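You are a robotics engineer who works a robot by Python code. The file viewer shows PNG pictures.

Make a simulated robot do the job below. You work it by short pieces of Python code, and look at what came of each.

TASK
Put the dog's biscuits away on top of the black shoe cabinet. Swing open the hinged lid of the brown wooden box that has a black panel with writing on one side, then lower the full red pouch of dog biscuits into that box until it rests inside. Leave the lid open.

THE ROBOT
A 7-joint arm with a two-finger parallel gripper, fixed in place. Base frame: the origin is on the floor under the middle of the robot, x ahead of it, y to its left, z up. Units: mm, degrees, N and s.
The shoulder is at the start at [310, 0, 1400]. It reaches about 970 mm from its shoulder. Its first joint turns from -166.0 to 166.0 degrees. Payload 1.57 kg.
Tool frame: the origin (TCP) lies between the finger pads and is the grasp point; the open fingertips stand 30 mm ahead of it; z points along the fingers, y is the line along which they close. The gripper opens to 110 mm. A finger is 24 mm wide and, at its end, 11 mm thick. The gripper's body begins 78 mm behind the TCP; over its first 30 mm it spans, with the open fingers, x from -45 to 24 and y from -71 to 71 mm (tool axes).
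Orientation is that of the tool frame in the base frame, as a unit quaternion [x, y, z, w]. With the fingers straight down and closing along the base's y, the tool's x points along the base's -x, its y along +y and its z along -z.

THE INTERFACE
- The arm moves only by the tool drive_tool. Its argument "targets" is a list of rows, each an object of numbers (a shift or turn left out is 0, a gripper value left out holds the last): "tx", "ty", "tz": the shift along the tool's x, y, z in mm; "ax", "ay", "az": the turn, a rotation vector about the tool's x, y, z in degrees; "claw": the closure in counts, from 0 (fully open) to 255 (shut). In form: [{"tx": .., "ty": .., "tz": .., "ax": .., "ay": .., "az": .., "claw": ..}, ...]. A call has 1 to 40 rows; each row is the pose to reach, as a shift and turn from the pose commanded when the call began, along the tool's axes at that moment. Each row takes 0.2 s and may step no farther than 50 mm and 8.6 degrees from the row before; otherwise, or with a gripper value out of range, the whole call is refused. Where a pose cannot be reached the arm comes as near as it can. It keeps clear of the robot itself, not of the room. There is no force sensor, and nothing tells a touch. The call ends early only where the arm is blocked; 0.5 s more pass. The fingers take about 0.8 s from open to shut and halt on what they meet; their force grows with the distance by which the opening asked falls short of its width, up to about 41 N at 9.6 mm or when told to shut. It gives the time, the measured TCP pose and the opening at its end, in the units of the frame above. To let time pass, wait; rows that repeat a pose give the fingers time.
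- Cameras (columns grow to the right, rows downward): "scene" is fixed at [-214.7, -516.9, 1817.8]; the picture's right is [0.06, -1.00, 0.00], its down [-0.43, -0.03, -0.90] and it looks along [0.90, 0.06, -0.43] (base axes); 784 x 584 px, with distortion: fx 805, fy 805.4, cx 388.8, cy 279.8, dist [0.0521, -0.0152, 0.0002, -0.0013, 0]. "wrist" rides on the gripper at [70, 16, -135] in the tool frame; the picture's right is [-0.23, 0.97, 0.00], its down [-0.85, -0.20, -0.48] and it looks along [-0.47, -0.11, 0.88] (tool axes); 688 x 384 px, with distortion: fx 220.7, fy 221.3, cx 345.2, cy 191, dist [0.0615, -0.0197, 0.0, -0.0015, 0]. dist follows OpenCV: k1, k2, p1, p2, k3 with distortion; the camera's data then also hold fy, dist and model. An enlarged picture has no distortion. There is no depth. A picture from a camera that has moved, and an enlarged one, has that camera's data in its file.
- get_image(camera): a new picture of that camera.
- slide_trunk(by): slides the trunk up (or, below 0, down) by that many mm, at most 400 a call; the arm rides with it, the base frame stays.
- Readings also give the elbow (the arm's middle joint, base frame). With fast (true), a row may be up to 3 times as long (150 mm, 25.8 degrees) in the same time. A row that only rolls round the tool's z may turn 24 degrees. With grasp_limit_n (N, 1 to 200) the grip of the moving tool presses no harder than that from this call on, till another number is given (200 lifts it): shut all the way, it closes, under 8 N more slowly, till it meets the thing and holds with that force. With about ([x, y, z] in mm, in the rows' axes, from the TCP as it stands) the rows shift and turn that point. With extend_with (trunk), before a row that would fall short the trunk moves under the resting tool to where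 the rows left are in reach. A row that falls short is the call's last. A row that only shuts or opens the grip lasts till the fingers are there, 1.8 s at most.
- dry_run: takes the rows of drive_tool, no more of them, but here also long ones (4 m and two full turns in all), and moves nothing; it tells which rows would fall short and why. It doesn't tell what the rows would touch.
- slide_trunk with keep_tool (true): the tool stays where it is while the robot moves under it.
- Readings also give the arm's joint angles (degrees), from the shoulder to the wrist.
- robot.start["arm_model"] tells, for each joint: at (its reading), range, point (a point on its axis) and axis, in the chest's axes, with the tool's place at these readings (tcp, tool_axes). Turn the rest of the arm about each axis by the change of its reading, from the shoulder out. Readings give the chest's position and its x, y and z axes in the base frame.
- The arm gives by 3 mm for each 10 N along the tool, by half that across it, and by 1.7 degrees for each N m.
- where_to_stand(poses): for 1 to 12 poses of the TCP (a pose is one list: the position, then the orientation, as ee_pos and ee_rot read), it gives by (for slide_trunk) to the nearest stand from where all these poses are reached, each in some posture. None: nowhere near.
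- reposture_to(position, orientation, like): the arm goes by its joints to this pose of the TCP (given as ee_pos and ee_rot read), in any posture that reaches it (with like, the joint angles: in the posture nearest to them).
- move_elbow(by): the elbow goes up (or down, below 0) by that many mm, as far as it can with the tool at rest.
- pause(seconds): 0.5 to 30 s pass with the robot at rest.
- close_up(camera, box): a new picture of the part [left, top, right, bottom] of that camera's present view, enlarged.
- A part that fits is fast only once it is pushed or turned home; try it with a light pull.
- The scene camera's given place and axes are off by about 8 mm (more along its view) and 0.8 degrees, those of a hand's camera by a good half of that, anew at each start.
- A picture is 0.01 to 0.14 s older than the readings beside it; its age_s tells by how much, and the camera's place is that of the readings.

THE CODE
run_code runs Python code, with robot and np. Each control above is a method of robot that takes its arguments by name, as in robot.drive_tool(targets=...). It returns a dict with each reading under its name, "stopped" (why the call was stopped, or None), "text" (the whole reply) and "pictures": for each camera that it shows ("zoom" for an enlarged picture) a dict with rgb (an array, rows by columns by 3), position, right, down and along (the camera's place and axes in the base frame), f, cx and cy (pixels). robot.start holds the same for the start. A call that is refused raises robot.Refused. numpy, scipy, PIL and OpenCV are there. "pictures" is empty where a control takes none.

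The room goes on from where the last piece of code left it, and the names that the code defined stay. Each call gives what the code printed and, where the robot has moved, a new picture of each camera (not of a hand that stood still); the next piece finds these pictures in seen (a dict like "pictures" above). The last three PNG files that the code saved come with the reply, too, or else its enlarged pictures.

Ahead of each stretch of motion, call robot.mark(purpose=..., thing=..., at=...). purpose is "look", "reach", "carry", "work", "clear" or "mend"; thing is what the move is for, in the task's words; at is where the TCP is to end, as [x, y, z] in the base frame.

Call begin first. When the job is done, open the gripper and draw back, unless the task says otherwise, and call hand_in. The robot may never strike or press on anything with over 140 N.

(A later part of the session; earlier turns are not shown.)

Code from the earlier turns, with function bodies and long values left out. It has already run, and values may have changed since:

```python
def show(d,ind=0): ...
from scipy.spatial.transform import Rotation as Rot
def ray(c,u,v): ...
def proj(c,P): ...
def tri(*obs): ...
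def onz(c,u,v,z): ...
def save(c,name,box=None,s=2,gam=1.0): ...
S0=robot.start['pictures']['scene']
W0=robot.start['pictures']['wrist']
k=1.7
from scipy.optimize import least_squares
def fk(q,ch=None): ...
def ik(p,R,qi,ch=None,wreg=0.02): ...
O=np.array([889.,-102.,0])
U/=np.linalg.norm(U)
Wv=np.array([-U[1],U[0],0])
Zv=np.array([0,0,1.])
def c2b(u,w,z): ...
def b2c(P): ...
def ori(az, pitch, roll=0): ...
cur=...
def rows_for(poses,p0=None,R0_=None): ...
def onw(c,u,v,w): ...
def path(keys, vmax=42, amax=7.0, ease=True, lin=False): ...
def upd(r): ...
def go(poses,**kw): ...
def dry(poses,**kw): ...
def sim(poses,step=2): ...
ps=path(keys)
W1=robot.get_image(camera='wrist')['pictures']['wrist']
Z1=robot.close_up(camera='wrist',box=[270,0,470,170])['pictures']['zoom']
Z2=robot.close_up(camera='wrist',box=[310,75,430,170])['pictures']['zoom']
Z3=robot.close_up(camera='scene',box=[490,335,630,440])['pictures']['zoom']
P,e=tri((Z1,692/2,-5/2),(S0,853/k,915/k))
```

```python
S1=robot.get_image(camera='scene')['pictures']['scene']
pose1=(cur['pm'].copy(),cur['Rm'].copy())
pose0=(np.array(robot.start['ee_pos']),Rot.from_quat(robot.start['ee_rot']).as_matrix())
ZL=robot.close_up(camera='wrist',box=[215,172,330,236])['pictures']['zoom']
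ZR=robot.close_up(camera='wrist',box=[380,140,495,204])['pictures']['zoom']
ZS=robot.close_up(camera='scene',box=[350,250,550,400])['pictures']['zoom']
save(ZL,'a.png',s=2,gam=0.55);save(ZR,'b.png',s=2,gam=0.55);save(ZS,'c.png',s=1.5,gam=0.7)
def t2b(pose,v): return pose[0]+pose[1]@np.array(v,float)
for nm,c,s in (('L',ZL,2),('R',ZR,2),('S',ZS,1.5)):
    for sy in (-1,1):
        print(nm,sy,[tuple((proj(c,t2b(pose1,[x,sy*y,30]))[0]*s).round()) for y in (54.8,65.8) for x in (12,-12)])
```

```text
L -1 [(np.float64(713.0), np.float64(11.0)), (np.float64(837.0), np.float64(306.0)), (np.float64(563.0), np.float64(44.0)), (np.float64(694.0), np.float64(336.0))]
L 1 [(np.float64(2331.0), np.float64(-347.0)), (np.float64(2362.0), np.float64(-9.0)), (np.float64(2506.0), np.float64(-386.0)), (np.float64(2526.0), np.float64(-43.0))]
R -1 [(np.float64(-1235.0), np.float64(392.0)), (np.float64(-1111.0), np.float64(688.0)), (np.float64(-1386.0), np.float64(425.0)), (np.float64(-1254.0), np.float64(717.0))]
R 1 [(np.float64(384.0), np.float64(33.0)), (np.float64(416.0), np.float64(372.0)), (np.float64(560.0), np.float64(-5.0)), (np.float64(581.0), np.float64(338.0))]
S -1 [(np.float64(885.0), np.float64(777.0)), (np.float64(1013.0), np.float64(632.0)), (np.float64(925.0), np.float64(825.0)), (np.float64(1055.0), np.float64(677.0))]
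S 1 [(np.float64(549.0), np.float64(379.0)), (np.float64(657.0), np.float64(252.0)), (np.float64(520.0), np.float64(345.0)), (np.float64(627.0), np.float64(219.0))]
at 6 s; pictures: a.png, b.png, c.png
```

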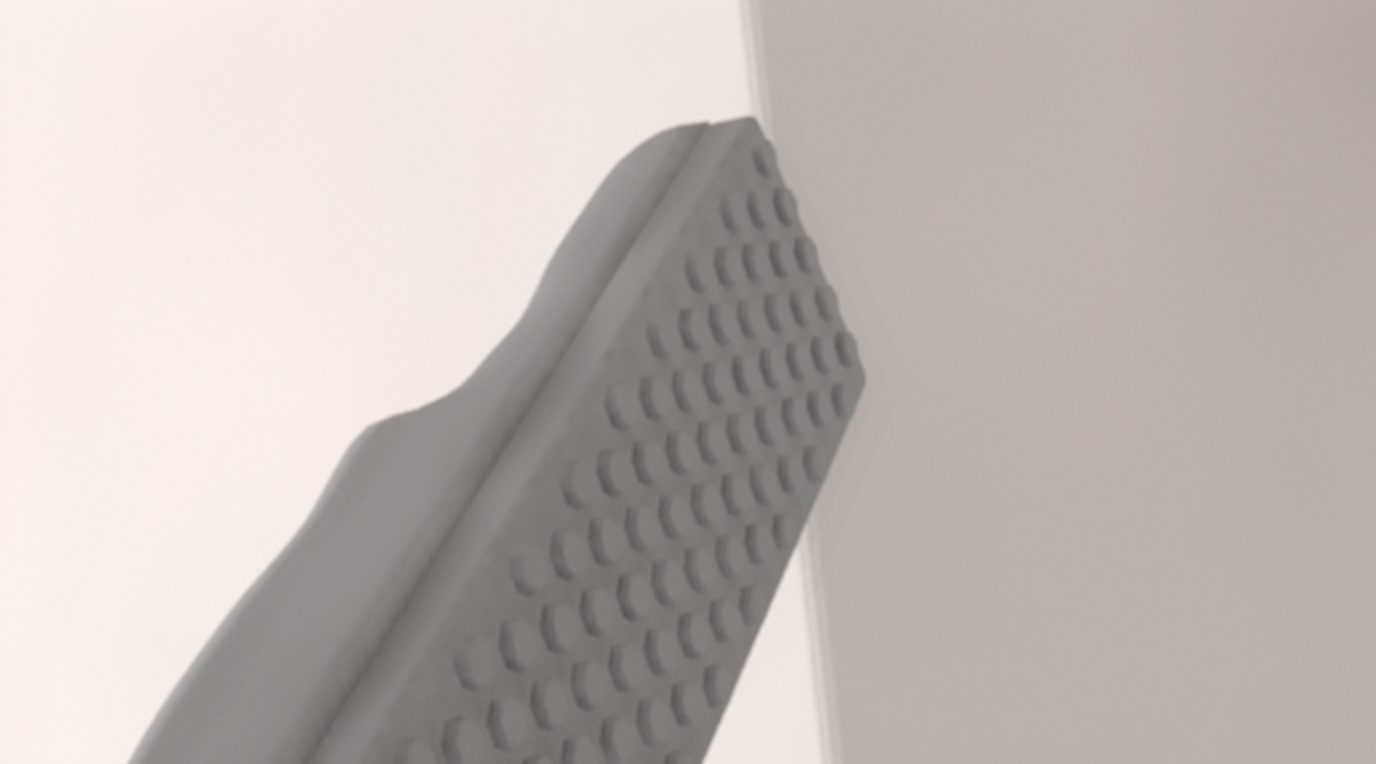

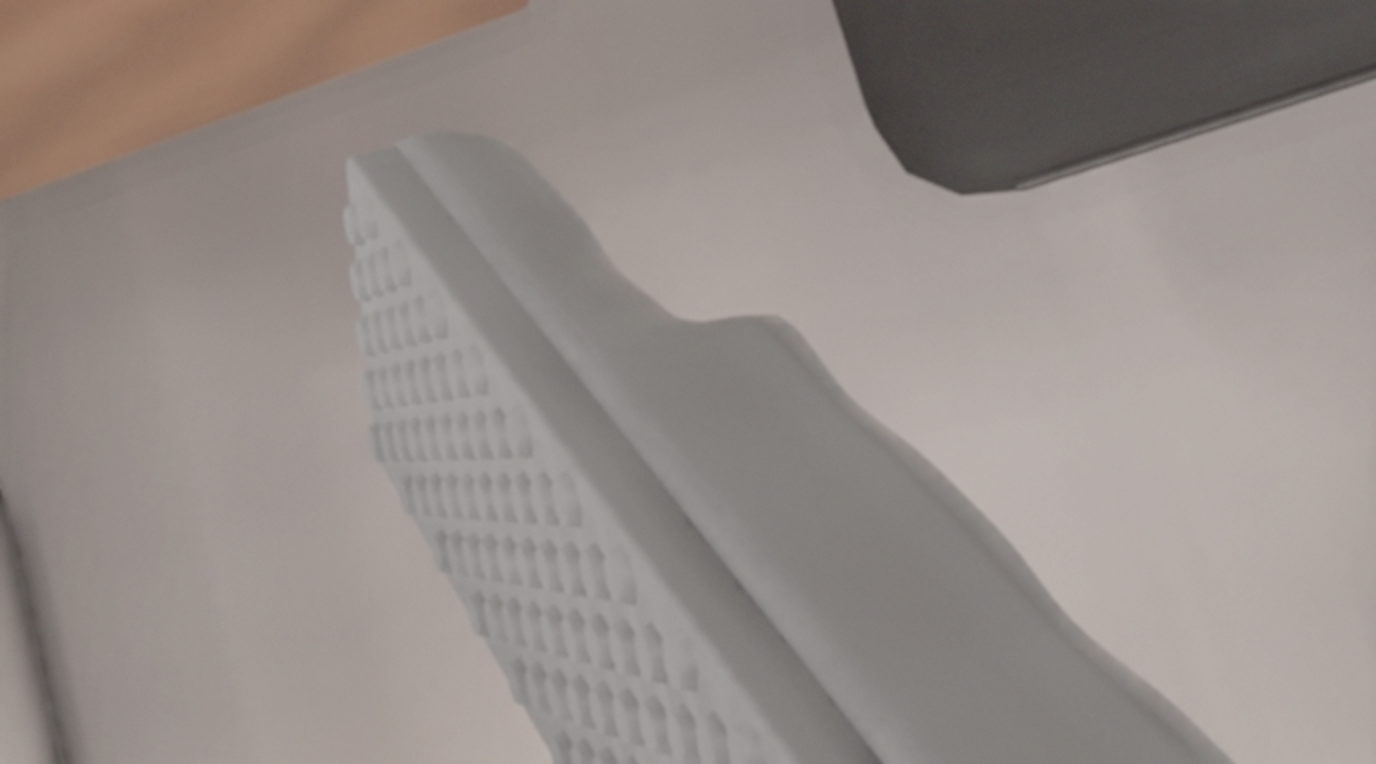

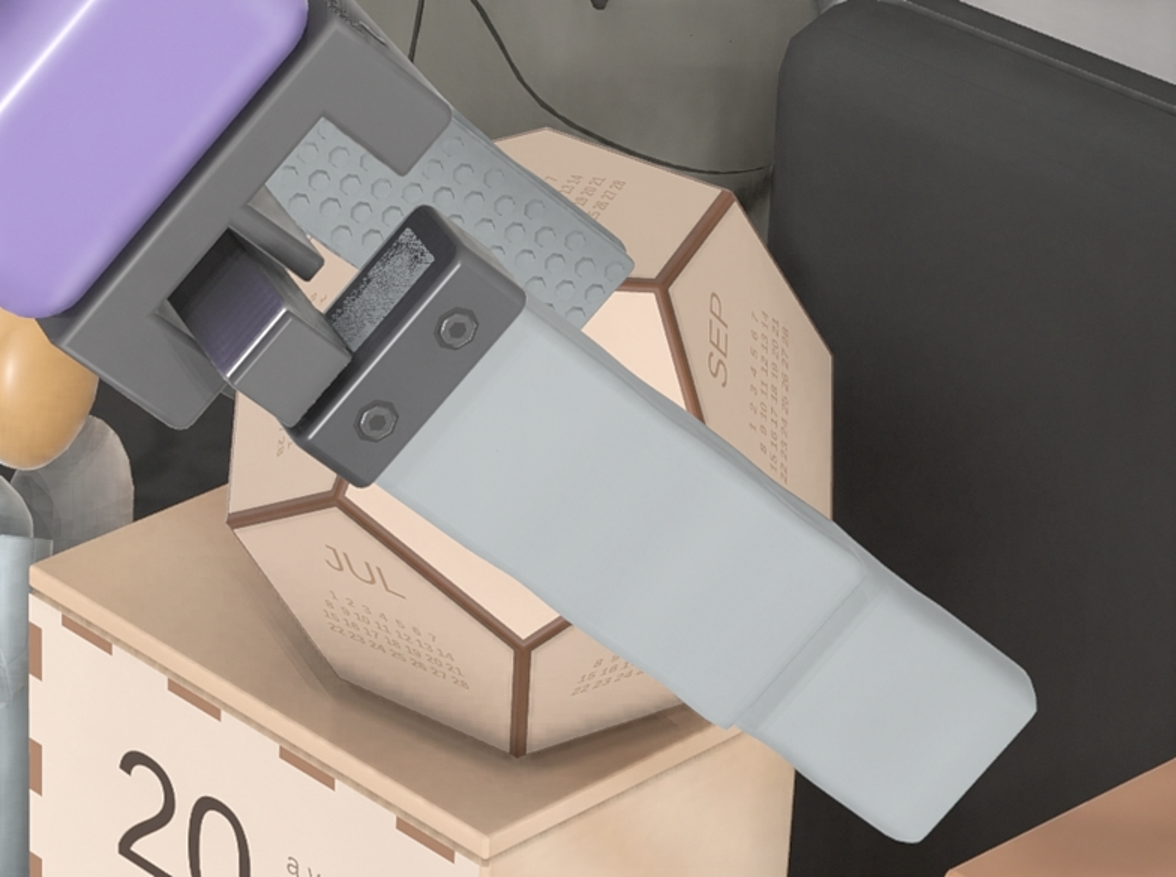

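```python
ZD=robot.close_up(camera='wrist',box=[440,0,640,112])['pictures']['zoom']
ZC=robot.close_up(camera='wrist',box=[520,20,688,370])['pictures']['zoom']
ZSC=robot.close_up(camera='scene',box=[340,0,640,270])['pictures']['zoom']
save(ZD,'a.png',s=2,gam=0.6);save(ZC,'b.png',s=2.5,gam=0.5);save(ZSC,'c.png',s=1.5,gam=0.6)
```

```text
at 6 s; pictures: a.png, b.png, c.png
```

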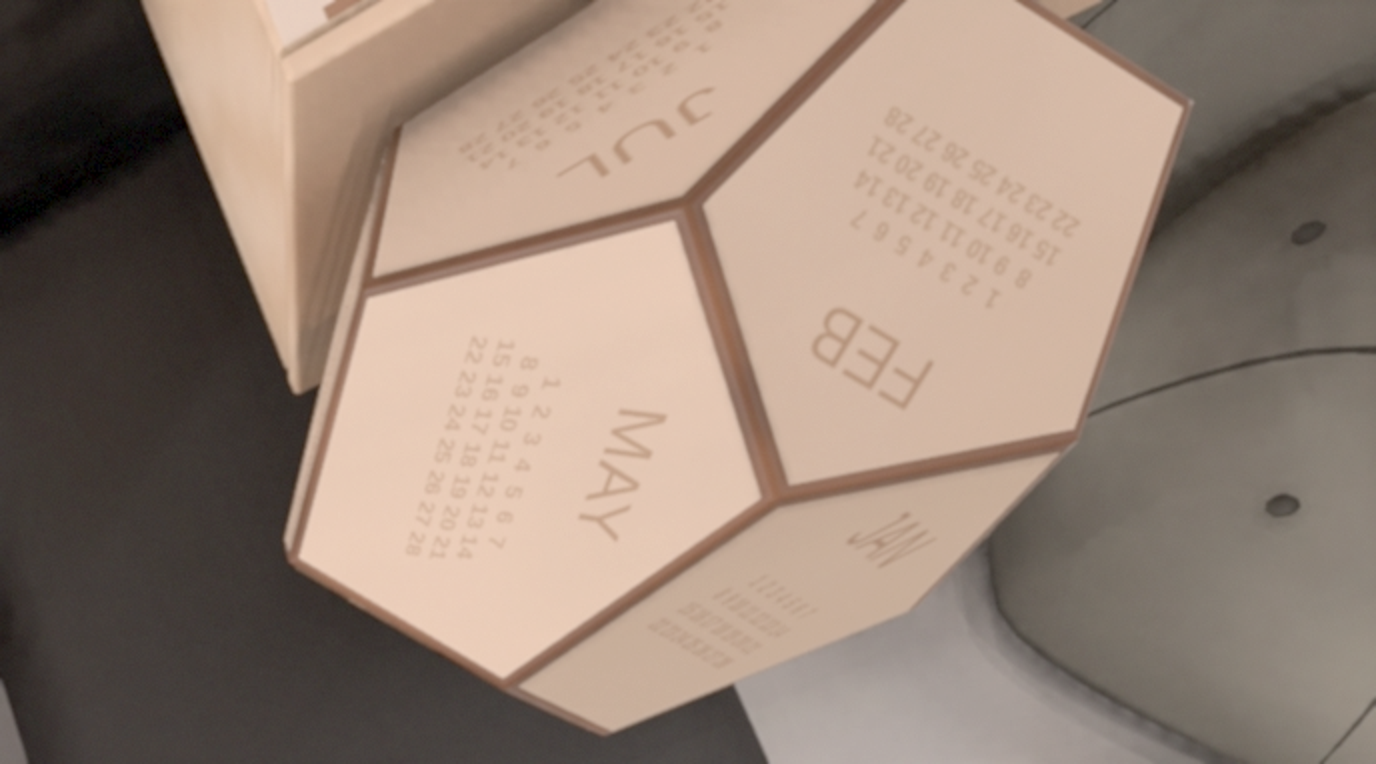

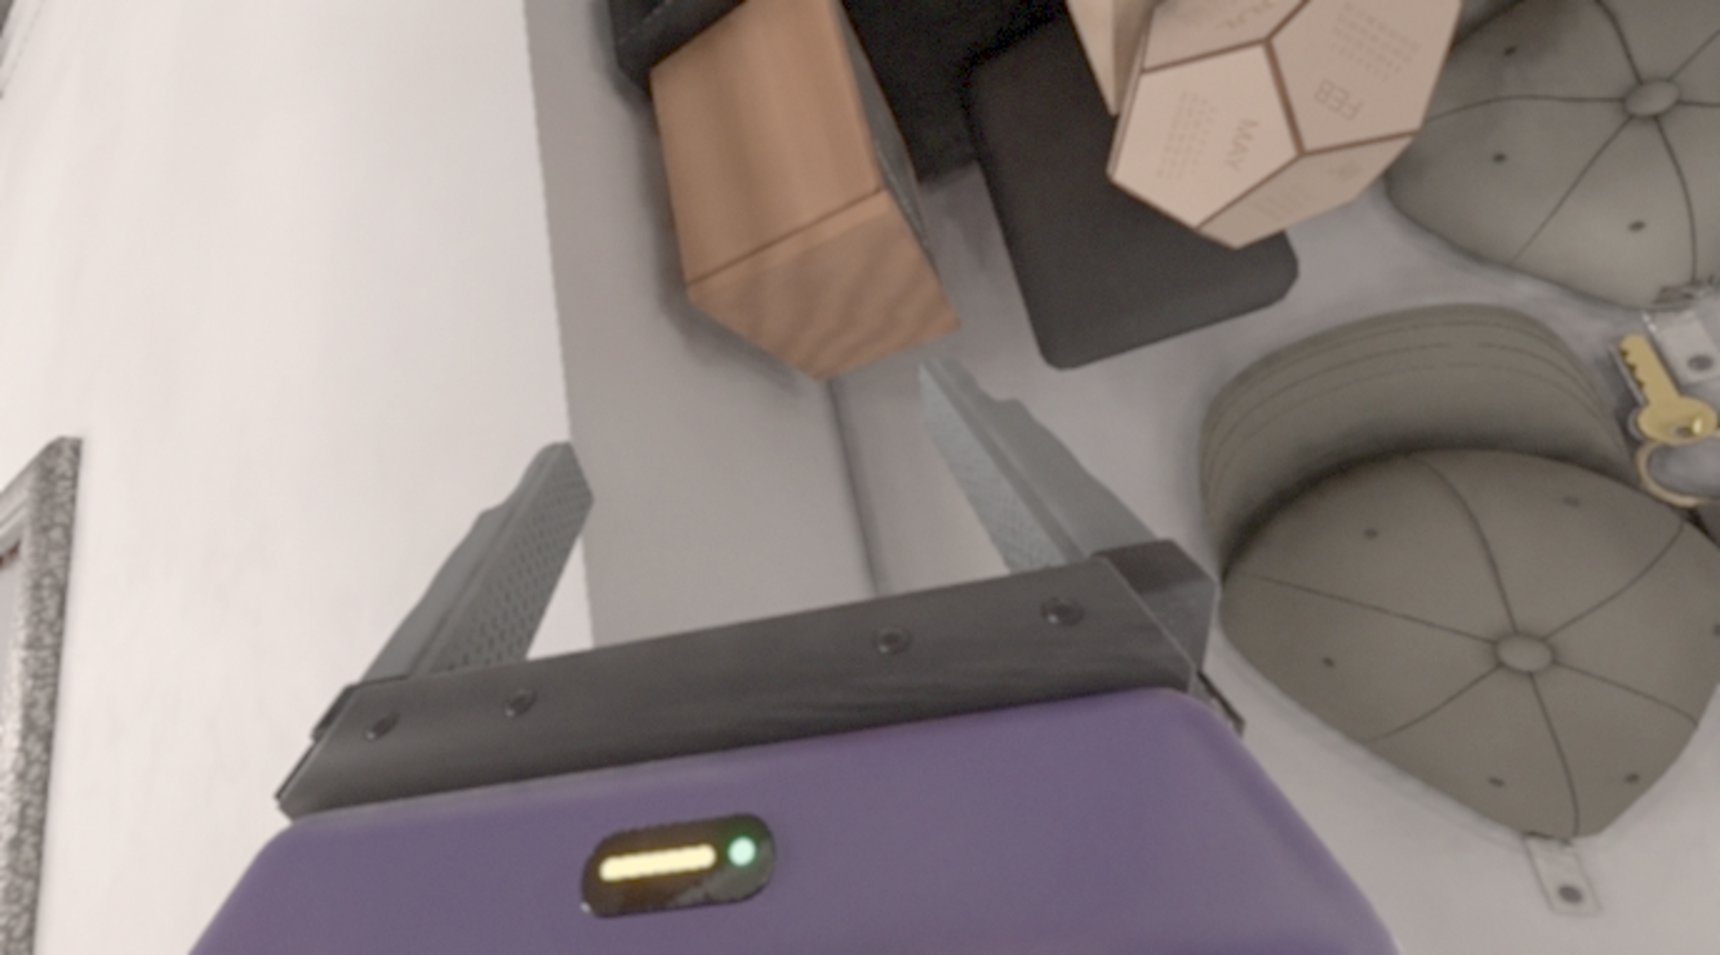

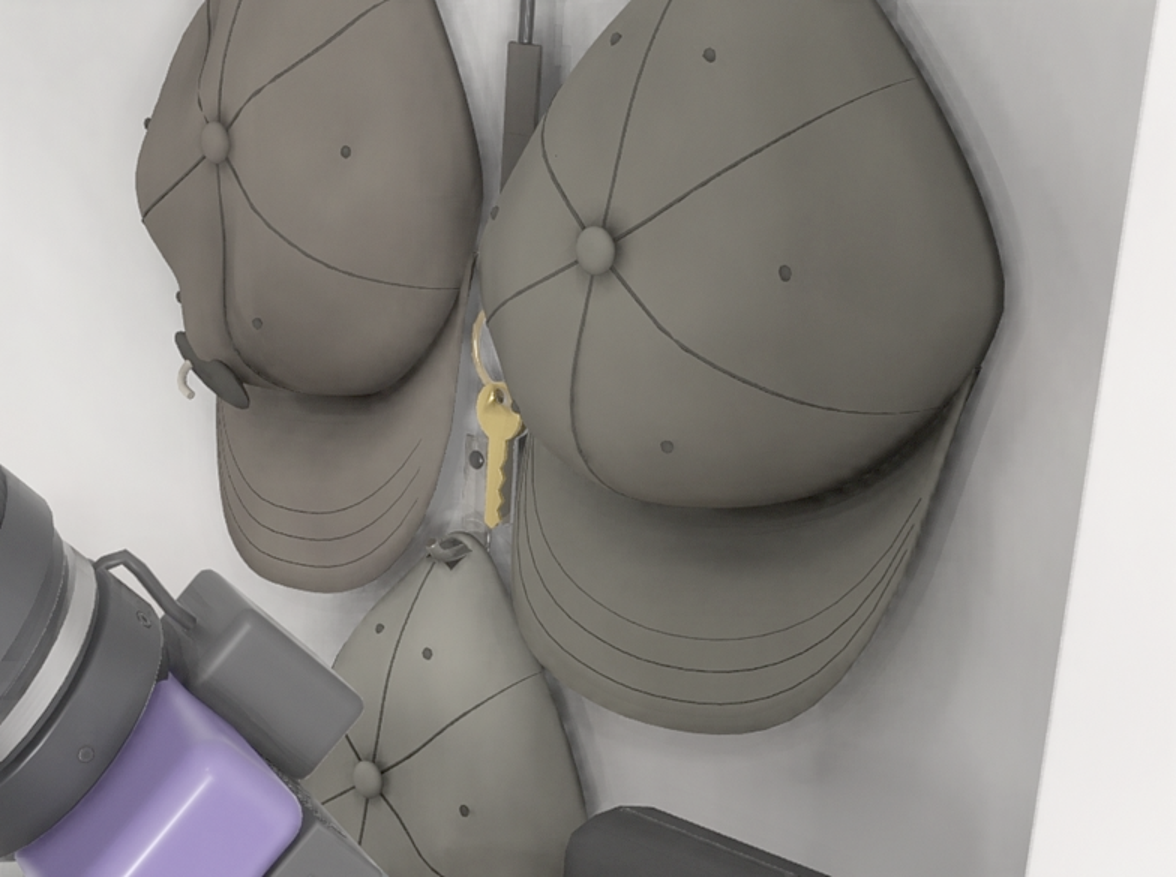

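```python
save(S0,'a.png',box=(340,260,510,490),s=5,gam=0.8);save(S0,'b.png',box=(150,290,500,584),s=3.5,gam=0.6);save(W0,'c.png',box=(0,0,260,200),s=5,gam=0.6)
```

```text
at 6 s; pictures: a.png, b.png, c.png
```

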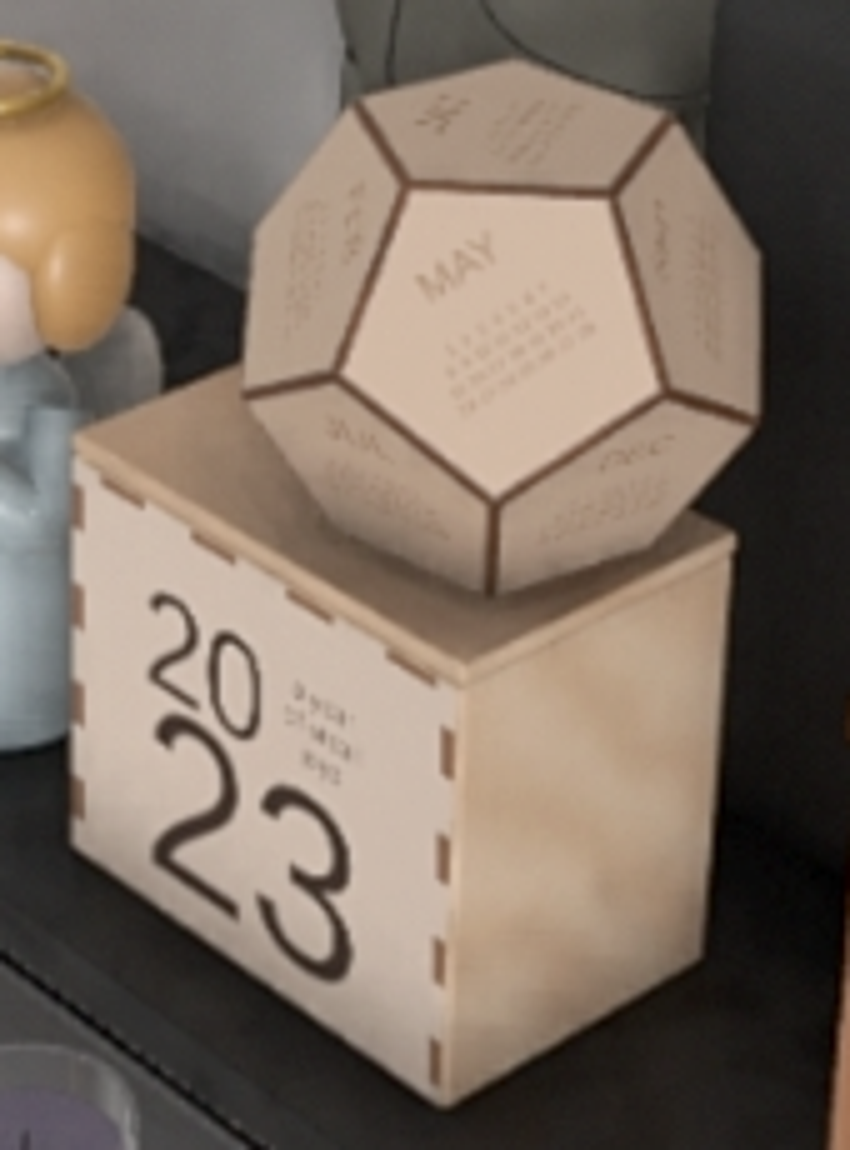

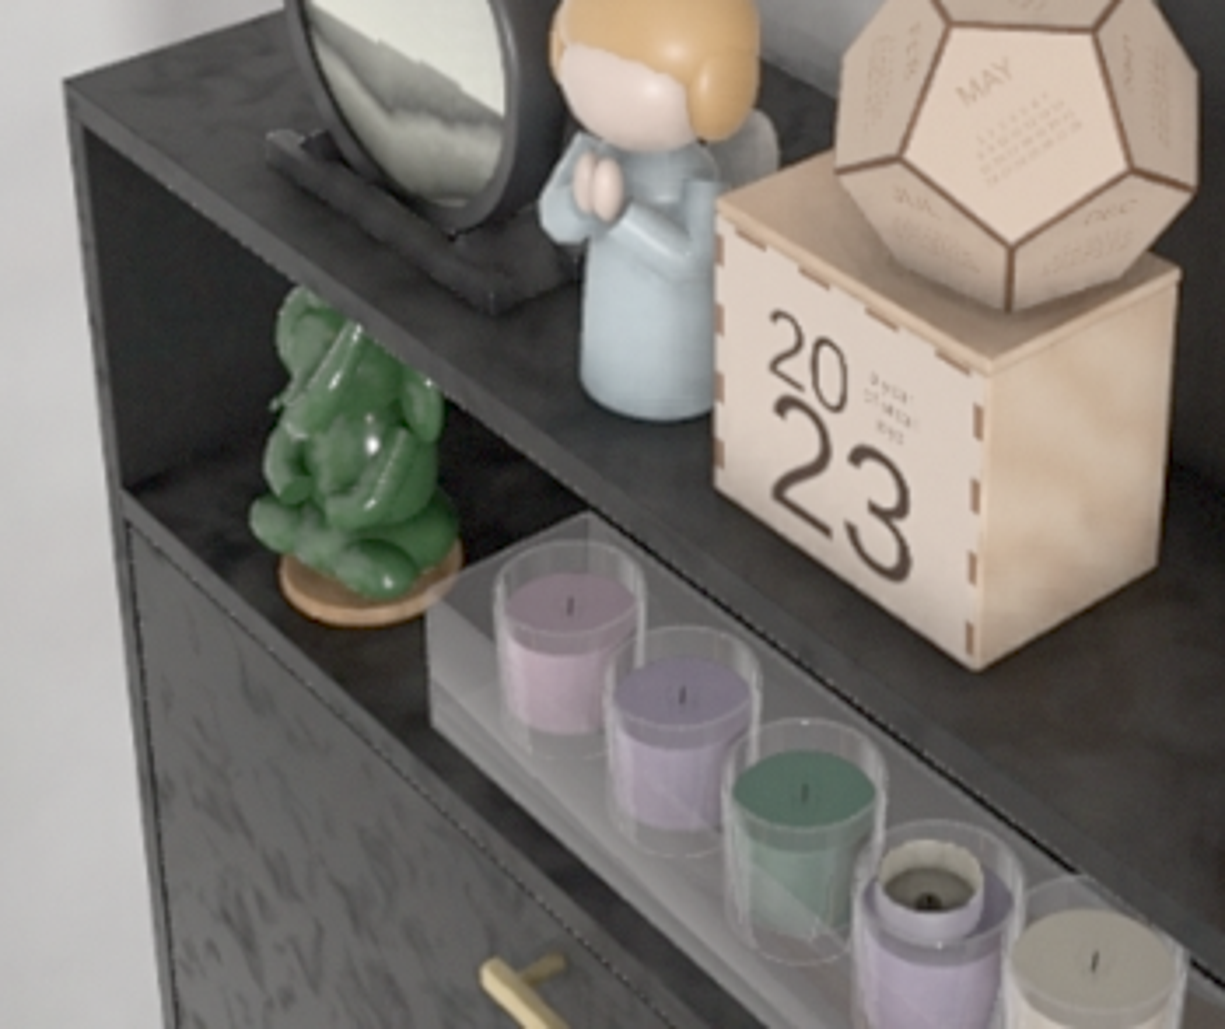

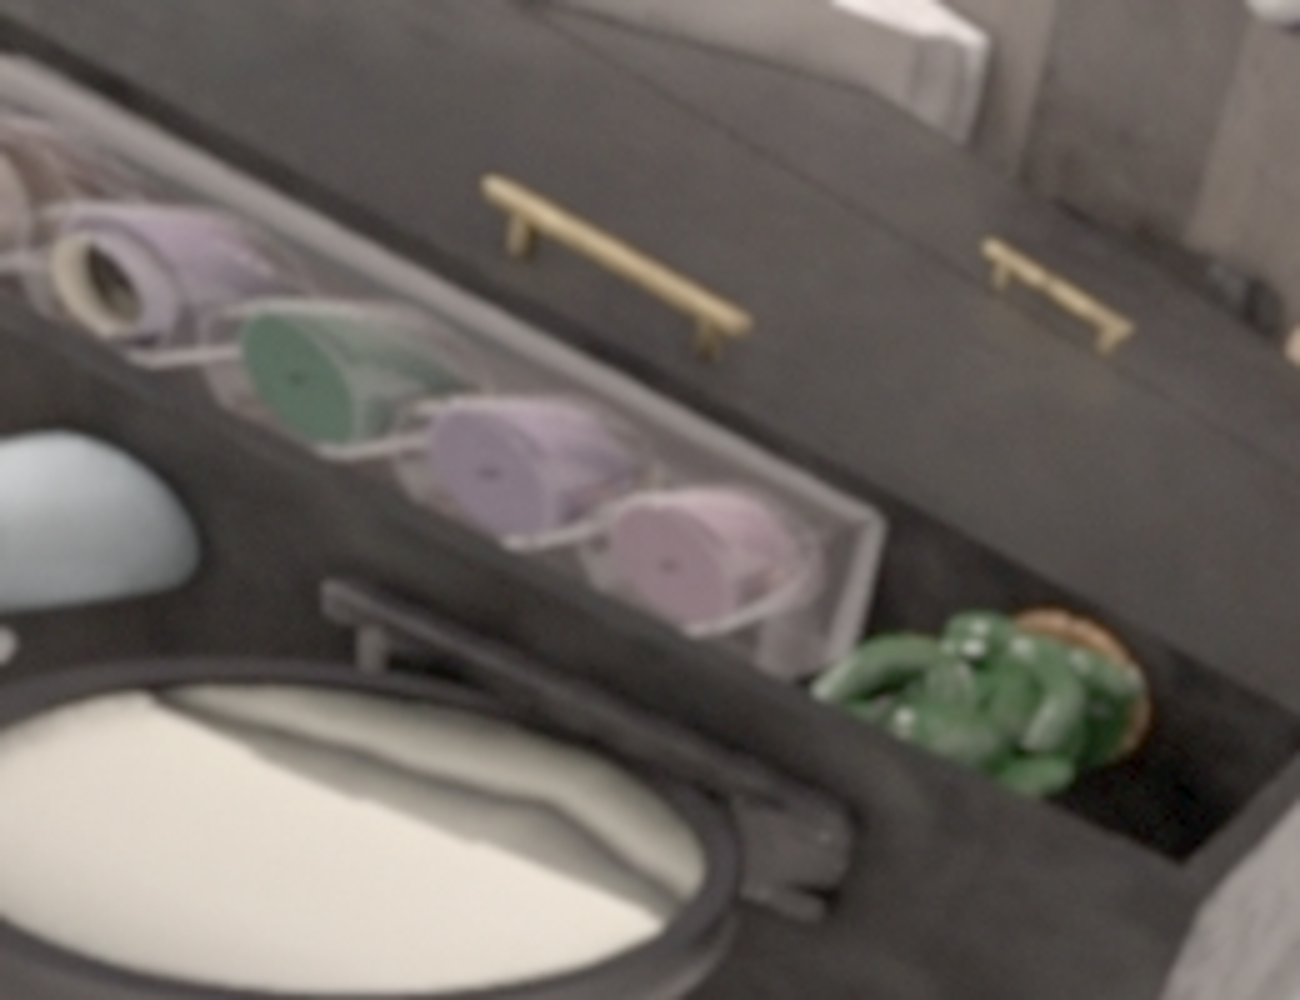

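```python
def px(X,Y,s=1,o=(0,0)): return (o[0]+X/s-0.5,o[1]+Y/s-0.5)
def corr(c,d):
    Rm=np.stack([c['right'],c['down'],c['along']],1).astype(float)
    u_,_,vt=np.linalg.svd(Rm);Rm=u_@vt
    R2=Rm@Rot.from_rotvec(np.radians(d[3:6])).as_matrix()
    c2={k_:v for k_,v in c.items()};c2['position']=np.array(c['position'])+Rm@d[:3]
    c2['right'],c2['down'],c2['along']=R2.T
    return c2
def isS(c): return abs(c['position'][0]+214.7)<1 and abs(c['position'][2]-1817.8)<1
sa=lambda X,Y:(S0,*px(X,Y,5,(340,260)),0.4)
sb=lambda X,Y:(S0,*px(X,Y,3.5,(150,290)),0.6)
wc=lambda X,Y:(W0,*px(X,Y,5),0.6)
zz=lambda c,X,Y,s,sg=1.2:(c,*px(X,Y,s),sg)
PTS={
 'd1':[sa(338,376),zz(ZD,692,207,2)],
 'd2':[sa(406,186),zz(ZD,774,496,2)],
 'd3':[sa(614,192),zz(ZD,511,686,2)],
 'd4':[sa(667,393),zz(ZD,292,559,2)],
 'd5':[sa(494,503),zz(ZD,367,286,2)],
 'd6':[sa(359,101),zz(ZD,1075,439,2)],
 'd7':[sa(672,116),zz(ZD,606,733,2)],
 'calFR':[sa(467,668),zz(ZD,292,78,2,2)],
 'calBR':[sa(736,536),zz(ZD,300,393,2,2)],
 'e1':[zz(ZSC,785,273,1.5),zz(ZC,1328,662,2.5,0.7)],
 'e2':[zz(ZSC,667,447,1.5),zz(ZC,1371,534,2.5,0.7)],
 'e3':[zz(ZSC,710,55,1.5),zz(ZC,1496,782,2.5,0.7)],
 'e4':[zz(ZSC,615,39,1.5),zz(ZC,1631,778,2.5,0.7)],
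 'e5':[zz(ZSC,464,811,1.5),zz(ZD,1282,505,2)],
 'e6':[zz(ZSC,428,653,1.5),zz(ZC,1637,226,2.5,0.7)],
 'btn2':[zz(ZSC,595,250,1.5,2),zz(ZC,1524,653,2.5,1)],
 'btn3':[zz(ZSC,367,778,1.5,2),zz(ZC,1652,97,2.5,1)],
 'screw':[zz(ZSC,476,459,1.5),zz(ZC,1701,363,2.5,0.7)],
 'lidFLt':[zz(Z2,912,167,2,2),zz(Z3,188,539,1.5,2)],
 'lidFLb':[zz(Z2,899,110,2,2),zz(Z3,179,611,1.5,2)],
 'bodyFLt':[zz(Z2,868,98,2,3),zz(Z3,201,657,1.5,2)],
 'c1':[sb(570,607),wc(670,567)],
 'c2':[sb(682,696),wc(490,472)],
 'c3':[sb(804,793),wc(297,377)],
 'hand':[sb(490,972),wc(748,324)],
 'pT1':[(S0,294,164,0.8),(W0,*px(383,1012,3),0.6)],
 'pT2':[(S0,284,191.5,1.5),(W0,*px(162,847,3),0.6)],
}
# tool-fixed points: (pose, [sx, y, z], obs); sx scales the fitted half width
TP=[(pose1,(1,-1),zz(ZL,752,116,2,2)),(pose1,(-1,-1),zz(ZL,865,381,2,2)),(pose1,(1,1),zz(ZR,348,159,2,2)),(pose1,(-1,1),zz(ZR,377,462,2,4)),
    (pose1,(-1,1),zz(ZS,634,266,1.5,2))]
TP2=[(pose1,np.array([0,-65.3,30]),zz(ZS,980,775,1.5,6))]
def fit():
    names=list(PTS)
    P0=np.array([tri(*[o[:3] for o in PTS[n]])[0] for n in names])
    views=sorted({tuple(np.round(o[0]['position'],0)) for n in names for o in PTS[n] if not isS(o[0])})
    vi={v:i for i,v in enumerate(views)}
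    def res(x):
        ds,dw=x[:6],x[6:12];hx,yy,zt=x[12:15];dv=x[15:15+6*len(views)].reshape(-1,6);P=x[15+6*len(views):].reshape(-1,3)
        cache={}
        def cc(c,pv=True):
            key=(id(c),pv)
            if key not in cache:
                cache[key]=corr(c,ds) if isS(c) else corr(c,dw+(dv[vi[tuple(np.round(c['position'],0))]] if pv else 0))
            return cache[key]
        r=[ds[:3]/np.array([5,5,8]),ds[3:]/0.55,dw[:3]/np.array([3,3,4]),dw[3:]/0.35,[(hx-11.5)/1,(yy-55.2)/0.4,(zt-29.7)/0.5],(dv/np.array([.5,.5,.5,.08,.08,.08])).ravel()]
        for n,p in zip(names,P):
            for c,u,v,s in PTS[n]: r.append((proj(cc(c),p)[0]-(u,v))/s)
        for pose,(sx,sy),(c,u,v,s) in TP: r.append((proj(cc(c,False),t2b(pose,[sx*hx,sy*yy,zt]))[0]-(u,v))/s)
        for pose,pt,(c,u,v,s) in TP2: r.append((proj(cc(c,False),t2b(pose,pt))[0]-(u,v))/s)
        return np.concatenate([np.ravel(a) for a in r])
    x0=np.r_[np.zeros(12),11.5,55.2,29.7,np.zeros(6*len(views)),P0.ravel()]
    s=least_squares(res,x0,loss='soft_l1',x_scale='jac')
    cov=np.linalg.inv(s.jac.T@s.jac);sd=np.sqrt(np.diag(cov))
    with np.printoptions(precision=2):
        print('scene',s.x[:6],sd[:6]);print('wrist',s.x[6:12],sd[6:12]);print('pad',s.x[12:15]);print(s.x[15:15+6*len(views)].reshape(-1,6))
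    n0=15+6*len(views);i=n0;P=s.x[n0:].reshape(-1,3)
    for j,(n,p) in enumerate(zip(names,P)):
        m=2*len(PTS[n]);print(n,b2c(p),sd[n0+3*j:n0+3*j+3],s.fun[i:i+m]);i+=m
    print(s.fun[i:])
    global DS,DW,DV,PAD,PP
    DS,DW,PAD=s.x[:6],s.x[6:12],s.x[12:15];DV={v:s.x[15+6*i_:21+6*i_] for v,i_ in vi.items()};PP=dict(zip(names,P))
def C(c): return corr(c,DS) if isS(c) else corr(c,DW+DV.get(tuple(np.round(c['position'],0)),0))
fit()
```

```text
scene [ 1.5   2.71 21.11  0.32  0.26 -0.52] [3.37 1.83 5.02 0.15 0.28 0.26]
wrist [ 0.7  -5.69 -9.94  0.08 -0.18  0.07] [0.92 0.86 1.38 0.25 0.26 0.11]
pad [11.55 55.23 29.72]
[[-0.04 -0.06 -0.06  0.01 -0.01 -0.02]
 [ 0.02 -0.01 -0.03 -0.    0.    0.01]]
d1 [ 527.4   20.9 1401.9] [2.6 1.1 1.6] [ 0.1 -0.6 -0.2 -0.4]
d2 [ 526.    40.3 1438.4] [2.6 1.1 1.3] [-0.   0.6  0.3  0.4]
d3 [ 554.8   72.2 1437.7] [2.6 1.2 1.3] [-0.   0.2  0.1  0.2]
d4 [ 577.6   66.4 1402. ] [2.4 1.3 1.5] [-0.1  0.4  0.2  0.3]
d5 [ 560.1   34.8 1380.2] [2.4 1.2 1.7] [-0.2  0.6  0.3  0.5]
d6 [ 487.3   63.5 1437.3] [3.3 1.3 1.5] [-0.  -0.1 -0.  -0. ]
d7 [ 537.3  108.9 1437.8] [3.1 1.4 1.4] [-0.  -0.4 -0.2 -0.3]
calFR [ 560.    28.8 1342.8] [2.6 1.2 2.1] [-0.1  0.2  0.2  0.3]
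calBR [ 560.2  112.5 1342. ] [3.5 1.7 2.3] [ 0.1 -0.3 -0.3 -0.5]
e1 [ 547.6  195.8 1638.7] [3.7 1.9 1.8] [0.2 0.3 0.3 0.4]
e2 [ 514.6  184.9 1578.3] [3.9 1.8 1.4] [-0.  -0.1 -0.1 -0.1]
e3 [ 503.8  204.6 1699.4] [3.9 1.9 2.1] [-0. -0. -0. -0.]
e4 [ 460.7  208.4 1699.9] [4.3 2.  2.1] [0.1 0.1 0.1 0.1]
e5 [ 397.6  220.7 1401. ] [6.9 2.3 2.7] [-0.1 -0.5 -0.2 -0.2]
e6 [ 364.3  231.2 1455.4] [7.5 2.2 2.3] [-0.  -0.1 -0.  -0. ]
btn2 [ 484.9  177.  1638.8] [4.3 1.9 1.7] [-0. -0. -0. -0.]
btn3 [ 347.5  215.8 1400.2] [9.3 2.4 3.6] [0.1 0.2 0.1 0.2]
screw [ 349.2  269.9 1524.4] [7.6 2.4 1.8] [-0.1 -0.2 -0.1 -0.1]
lidFLt [ 667.3   22.9 1391.7] [1.7 1.2 1.5] [-0.5 -1.   0.2 -0.5]
lidFLb [ 666.8   22.9 1381.8] [1.6 1.3 1.5] [-0.1 -0.2  0.1 -0.1]
bodyFLt [ 670.8   22.5 1377.8] [1.8 1.3 1.6] [ 0.1  0.2 -0.   0.1]
c1 [ 296.1   61.6 1082.7] [3.  2.5 3. ] [ 0.4 -0.4  0.5 -1.1]
c2 [ 368.7   60.8 1082.5] [2.9 2.4 3.1] [-0.   0.  -0.   0.1]
c3 [ 441.7   60.1 1083.4] [3.1 2.3 3.2] [ 0.1 -0.1  0.1 -0.3]
hand [348.  -20.3 979.5] [3.  2.5 3.9] [-0.3  0.2 -0.4  0.6]
pT1 [  25.7  240.3 1423.9] [2.7 3.4 2.3] [-0.1  0.4 -0.   0.2]
pT2 [ 127.3  149.2 1424.4] [2.  3.4 2. ] [-0.   0.1 -0.   0. ]
[ 0.1 -0.2 -0.1 -0.  -0.1  0.2  0.3  0.1 -0.  -0.1 -0.3  0.7]
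at 6 s; pictures: none, as the robot has not moved
```

```python
zt=1391.7
LID=np.array([b2c(onz(C(Z2),*px(u,v,2),zt)) for u,v in [(912,167),(310,447),(688,681),(1122,520)]]);print(LID)
for zb in (1222,1226,1230):
    print('bottom',[b2c(onz(C(Z1),*px(u,v,2),zb)) for u,v in [(692,-5),(408,189),(845,320)]],b2c(onz(C(S0),853/k,915/k,zb)))
print('cab',[b2c(onz(C(Z1),u/2,v/2,1226)) for u,v in [(350,180),(600,15),(865,378),(955,345)]])
oa,da=ray(C(S0),665,0);ob,db=ray(C(S0),577,584);n=np.cross(da,db)
for (u,v) in [(258,0),(270,100),(288,255)]:
    o,d=ray(C(W1),u,v);t=(oa-o)@n/(d@n);print('wall edge',b2c(o+t*d))
print('inner corner',onw(C(W1),383,200,272),onw(C(W1),391,238,272))
def fp_pose(u,w,z,az,pitch,roll=-90,pt=(11.5,55.2,29.7)):
    R=ori(az,pitch,roll);return c2b(u,w,z)-R@np.array(pt),R
for az in (-70,-80):
  for pitch in (5,15,25):
    p,R=fp_pose(660,45,1372,az,pitch)
    qi=cur['q'].copy();qi[6]-=90
    q,e=ik(p,R,qi);print(az,pitch,b2c(p),q,round(e,1),fk(q)[2][3])
    mid=(c2b(650,-70,1480),ori((az-68)/2,(42+pitch)/2,-45))
    dry(path([mid,(p,R)]))
```

```text
[[ 667.4   24.  1391.7]
 [ 783.1   16.8 1391.7]
 [ 789.2  191.1 1391.7]
 [ 673.8  195.  1391.7]]
bottom [array([ 671.4,   30.4, 1222. ]), array([ 787.2,   22.7, 1222. ]), array([ 677.9,  212.6, 1222. ])] [ 665.7   27.9 1222. ]
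bottom [array([ 670.8,   27.3, 1226. ]), array([ 785.2,   19.7, 1226. ]), array([ 677.2,  207.3, 1226. ])] [ 668.4   24.4 1226. ]
bottom [array([ 670.2,   24.1, 1230. ]), array([ 783.3,   16.6, 1230. ]), array([ 676.5,  202.1, 1230. ])] [ 671.1   20.9 1230. ]
cab [array([ 798.5,    3.7, 1226. ]), array([ 697.3,   13.7, 1226. ]), array([ 681.9,  257. , 1226. ]), array([ 638.3,  267.2, 1226. ])]
wall edge [ 806.8  -58.6 1201.8]
wall edge [ 807.4  -58.6 1366. ]
wall edge [ 807.5  -57.3 1562.3]
inner corner [ 809.7  272.  1470.6] [ 811.   272.  1562.8]
-70 5 [ 638.9   27.6 1429.6] [129.4  63.3 -61.9 132.6  16.5 -74.  -41.8] 0.0 [ 114.5 -290.1 1244.5]
16 every row is in reach
-70 15 [ 643.4   37.  1433. ] [128.1  73.  -60.3 127.7  30.  -79.7 -39.2] 0.0 [ 107.4 -311.  1306.4]
15 every row is in reach
-70 25 [ 648.1   46.7 1434.6] [126.3  80.9 -59.3 120.8  42.9 -83.1 -38.9] 0.0 [ 111.4 -324.5 1358.3]
15 every row is in reach
-80 5 [ 636.2   31.5 1429.6] [125.8  71.3 -68.5 132.2   7.6 -86.  -28.8] 0.0 [ 124.5 -316.5 1290.8]
15 every row is in reach
-80 15 [ 642.3   40.  1433. ] [124.3  78.6 -65.  127.4  23.1 -89.8 -27.8] 0.0 [ 125.6 -330.  1340.3]
15 every row is in reach
-80 25 [ 648.6   48.8 1434.6] [122.8  84.8 -62.7 120.5  37.1 -91.5 -28.3] 0.0 [ 131.6 -338.1 1382.4]
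14 every row is in reach
at 6 s; pictures: scene, wrist
```

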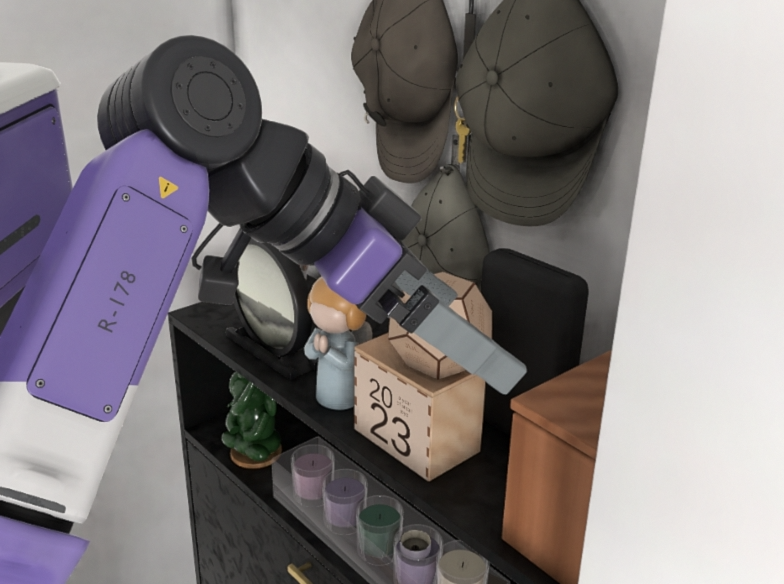

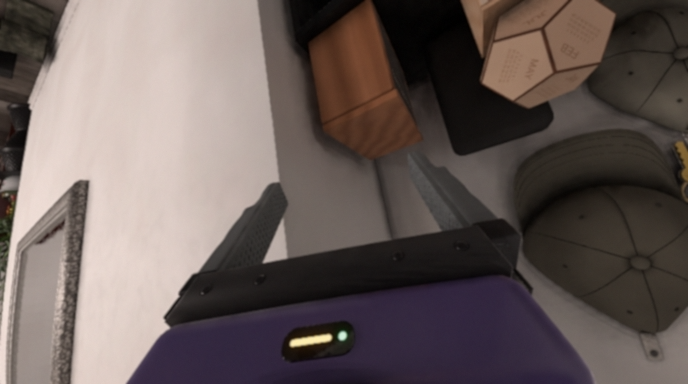

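```python
def boxpts(x,y,z,n=6):
    g=np.stack(np.meshgrid(np.linspace(*x,n),np.linspace(*y,n),np.linspace(*z,n),indexing='ij'),-1).reshape(-1,3);return g
def hand_pts(opening=110):
    h=opening/2
    return dict(fing=np.r_[boxpts((-12,12),(h,h+11),(5,30),3),boxpts((-12,12),(-h-11,-h),(5,30),3),boxpts((-13,13),(h,h+16),(-78,5),4),boxpts((-13,13),(-h-16,-h),(-78,5),4)],
      body=np.r_[boxpts((-45,24),(-71,71),(-108,-78),8),boxpts((-65,-30),(-25,25),(-140,-85),4),boxpts((-45,45),(-50,50),(-280,-108),6)],
      cam=boxpts((50,100),(-15,47),(-175,-118),5))
def sdbox(P,lo,hi):
    d=np.maximum(np.array(lo)-P,P-np.array(hi));return np.linalg.norm(np.maximum(d,0),axis=1)+np.minimum(d.max(1),0)
OBS=dict(dodeca=lambda P:np.linalg.norm(P-[523,78,1392],axis=1)-62,
  cal=lambda P:sdbox(P,(430,26,1226),(562,114,1345)),
  box=lambda P:sdbox(P,(668,20,1226),(789,197,1392)),
  side=lambda P:sdbox(P,(807,-58,0),(2000,400,3000)),
  back=lambda P:sdbox(P,(-500,270,0),(2000,400,3000)),
  cab=lambda P:sdbox(P,(0,0,0),(800,262,1226)),
  caps=lambda P:sdbox(P,(190,165,1470),(590,272,1800)),
  cap3=lambda P:sdbox(P,(270,205,1250),(440,272,1520)),
  angel=lambda P:sdbox(P,(320,5,1226),(420,115,1410)),
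  mirror=lambda P:sdbox(P,(125,20,1226),(305,110,1410)),
  black=lambda P:sdbox(P,(470,190,1226),(605,272,1435)))
def toc(P): 
    P=np.atleast_2d(P)-O;return np.stack([P@U,P@Wv,P[:,2]],1)
def clear(poses,opening=110,extra=None,lim=60):
    H=hand_pts(opening)
    if extra is not None: H['load']=extra
    out={}
    for i,ps_ in enumerate(poses):
        for hn,pts in H.items():
            Pc=toc(ps_[0]+pts@ps_[1].T)
            for on,f in OBS.items():
                d=f(Pc).min()
                if d<out.get((hn,on),(lim,0))[0]: out[(hn,on)]=(round(float(d),1),i)
    print(out)
pA,RA=fp_pose(659,45,1371,-75,12)
mid1=(c2b(655,-75,1478),ori(-72,26,-50))
mid2=(pA-RA[:,2]*35+np.array([0,0,0]),ori(-75,13,-85))
ps=path([mid1,mid2,(pA,RA)],vmax=35,amax=7.5);dry(ps);clear(ps);sim(ps,3)
```

```text
15 every row is in reach
{('fing', 'side'): (54.0, 0), ('fing', 'box'): (8.4, 14), ('fing', 'dodeca'): (44.8, 12), ('fing', 'cal'): (50.9, 12), ('body', 'dodeca'): (30.7, 14), ('body', 'cal'): (56.4, 14)}
0 [ 697.4 -101.1 1526.8] [140.6  94.2 -42.7 113.4  80.4 -94.8  34.7] 0.0 elb [ 714.  -499.7 1454.9]
3 [ 680.4  -97.6 1506.5] [142.9  91.6 -45.5 122.8  73.9 -90.2  22.3] 0.0 elb [ 715.4 -513.9 1436.6]
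6 [ 661.1  -81.1 1484.7] [144.1  89.9 -51.1 130.8  64.3 -84.4   9.8] 0.0 elb [ 716.1 -519.3 1422.6]
9 [ 639.4  -52.5 1463.7] [142.6  90.9 -60.3 136.8  48.9 -80.9   1.5] 0.0 elb [ 717.  -505.8 1424.3]
12 [ 622.5    2.7 1440. ] [136.2  94.  -73.6 135.9  30.1 -78.9  -5.4] 0.0 elb [ 715.7 -459.4 1436.6]
14 [ 640.2   35.7 1431.2] [134.   94.7 -78.  130.1  25.7 -74.  -10. ] 0.0 elb [ 714.3 -444.6 1438.3]
at 6 s; pictures: scene, wrist
```

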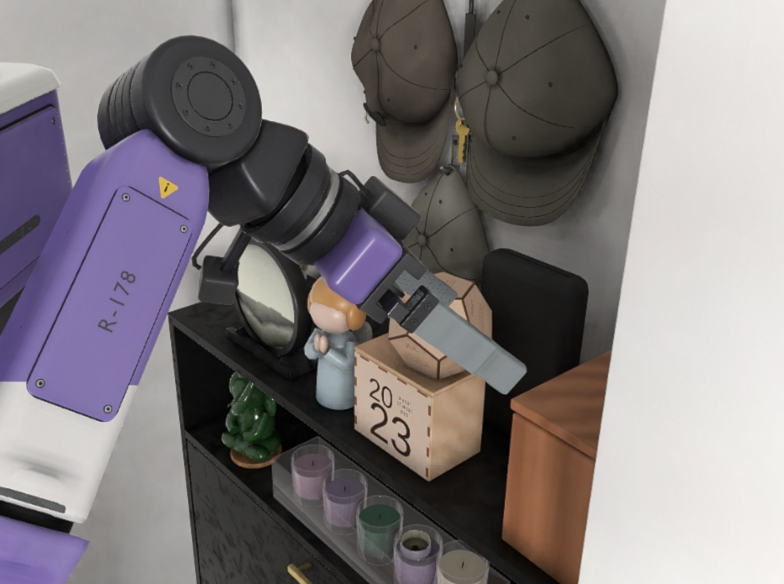

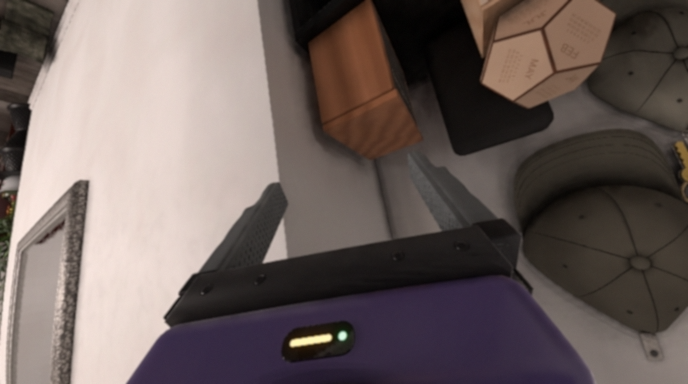

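```python
mid1=(c2b(660,-62,1474),ori(-72,24,-52))
mid2=(pA-Wv*30-U*2+Zv*3,ori(-75,13,-86))
ps=path([mid1,mid2,(pA,RA)],vmax=30,amax=7.5);clear(ps)
robot.mark(purpose='reach',thing='hinged lid of the brown wooden box',at=[float(x) for x in pA])
r=go(ps)
pose2=(cur['pm'].copy(),cur['Rm'].copy())
W2=robot.get_image(camera='wrist')['pictures']['wrist']
ZA=robot.close_up(camera='wrist',box=[350,110,470,180])['pictures']['zoom']
ZB=robot.close_up(camera='scene',box=[450,350,590,455])['pictures']['zoom']
save(W2,'a.png',s=2,gam=0.6);save(ZA,'b.png',s=2,gam=0.6);save(ZB,'c.png',s=1.5,gam=0.7)
print('pad corner',b2c(t2b(pose2,PAD)))
```

```text
{('fing', 'side'): (49.7, 2), ('fing', 'box'): (8.4, 14), ('fing', 'dodeca'): (48.3, 14), ('fing', 'cal'): (55.0, 14), ('body', 'dodeca'): (30.7, 14), ('body', 'cal'): (56.4, 14)}
time_s: 9.6
ee_pos: [467.0, -583.5, 1432.4]
ee_rot: [-0.102, 0.771, -0.624, 0.082]
grip_width: 109.6
joint angles: [134.0, 93.1, -77.3, 130.3, 25.4, -74.6, -11.5]
elbow: [72.8, -300.9, 1427.4]
joints allow a turn about the tool's z of: [360.0, -20.0]
trunk travel left (down, up): [-575.0, 35.0]
chest position: [310.2, -1.7, 1400.3]
chest axes: [[1.0, 0.0, -0.0001], [0.0, 1.0, 0.0007], [0.0001, -0.0007, 1.0]]
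err 1.53 rot err [0.  0.1 0. ] cab [ 639.3   35.7 1432.4] elbow cab [ 713.4 -443.6 1427.4]
pad corner [ 658.2   45.  1372.2]
at 10 s; pictures: scene, wrist, a.png, b.png, c.png
```

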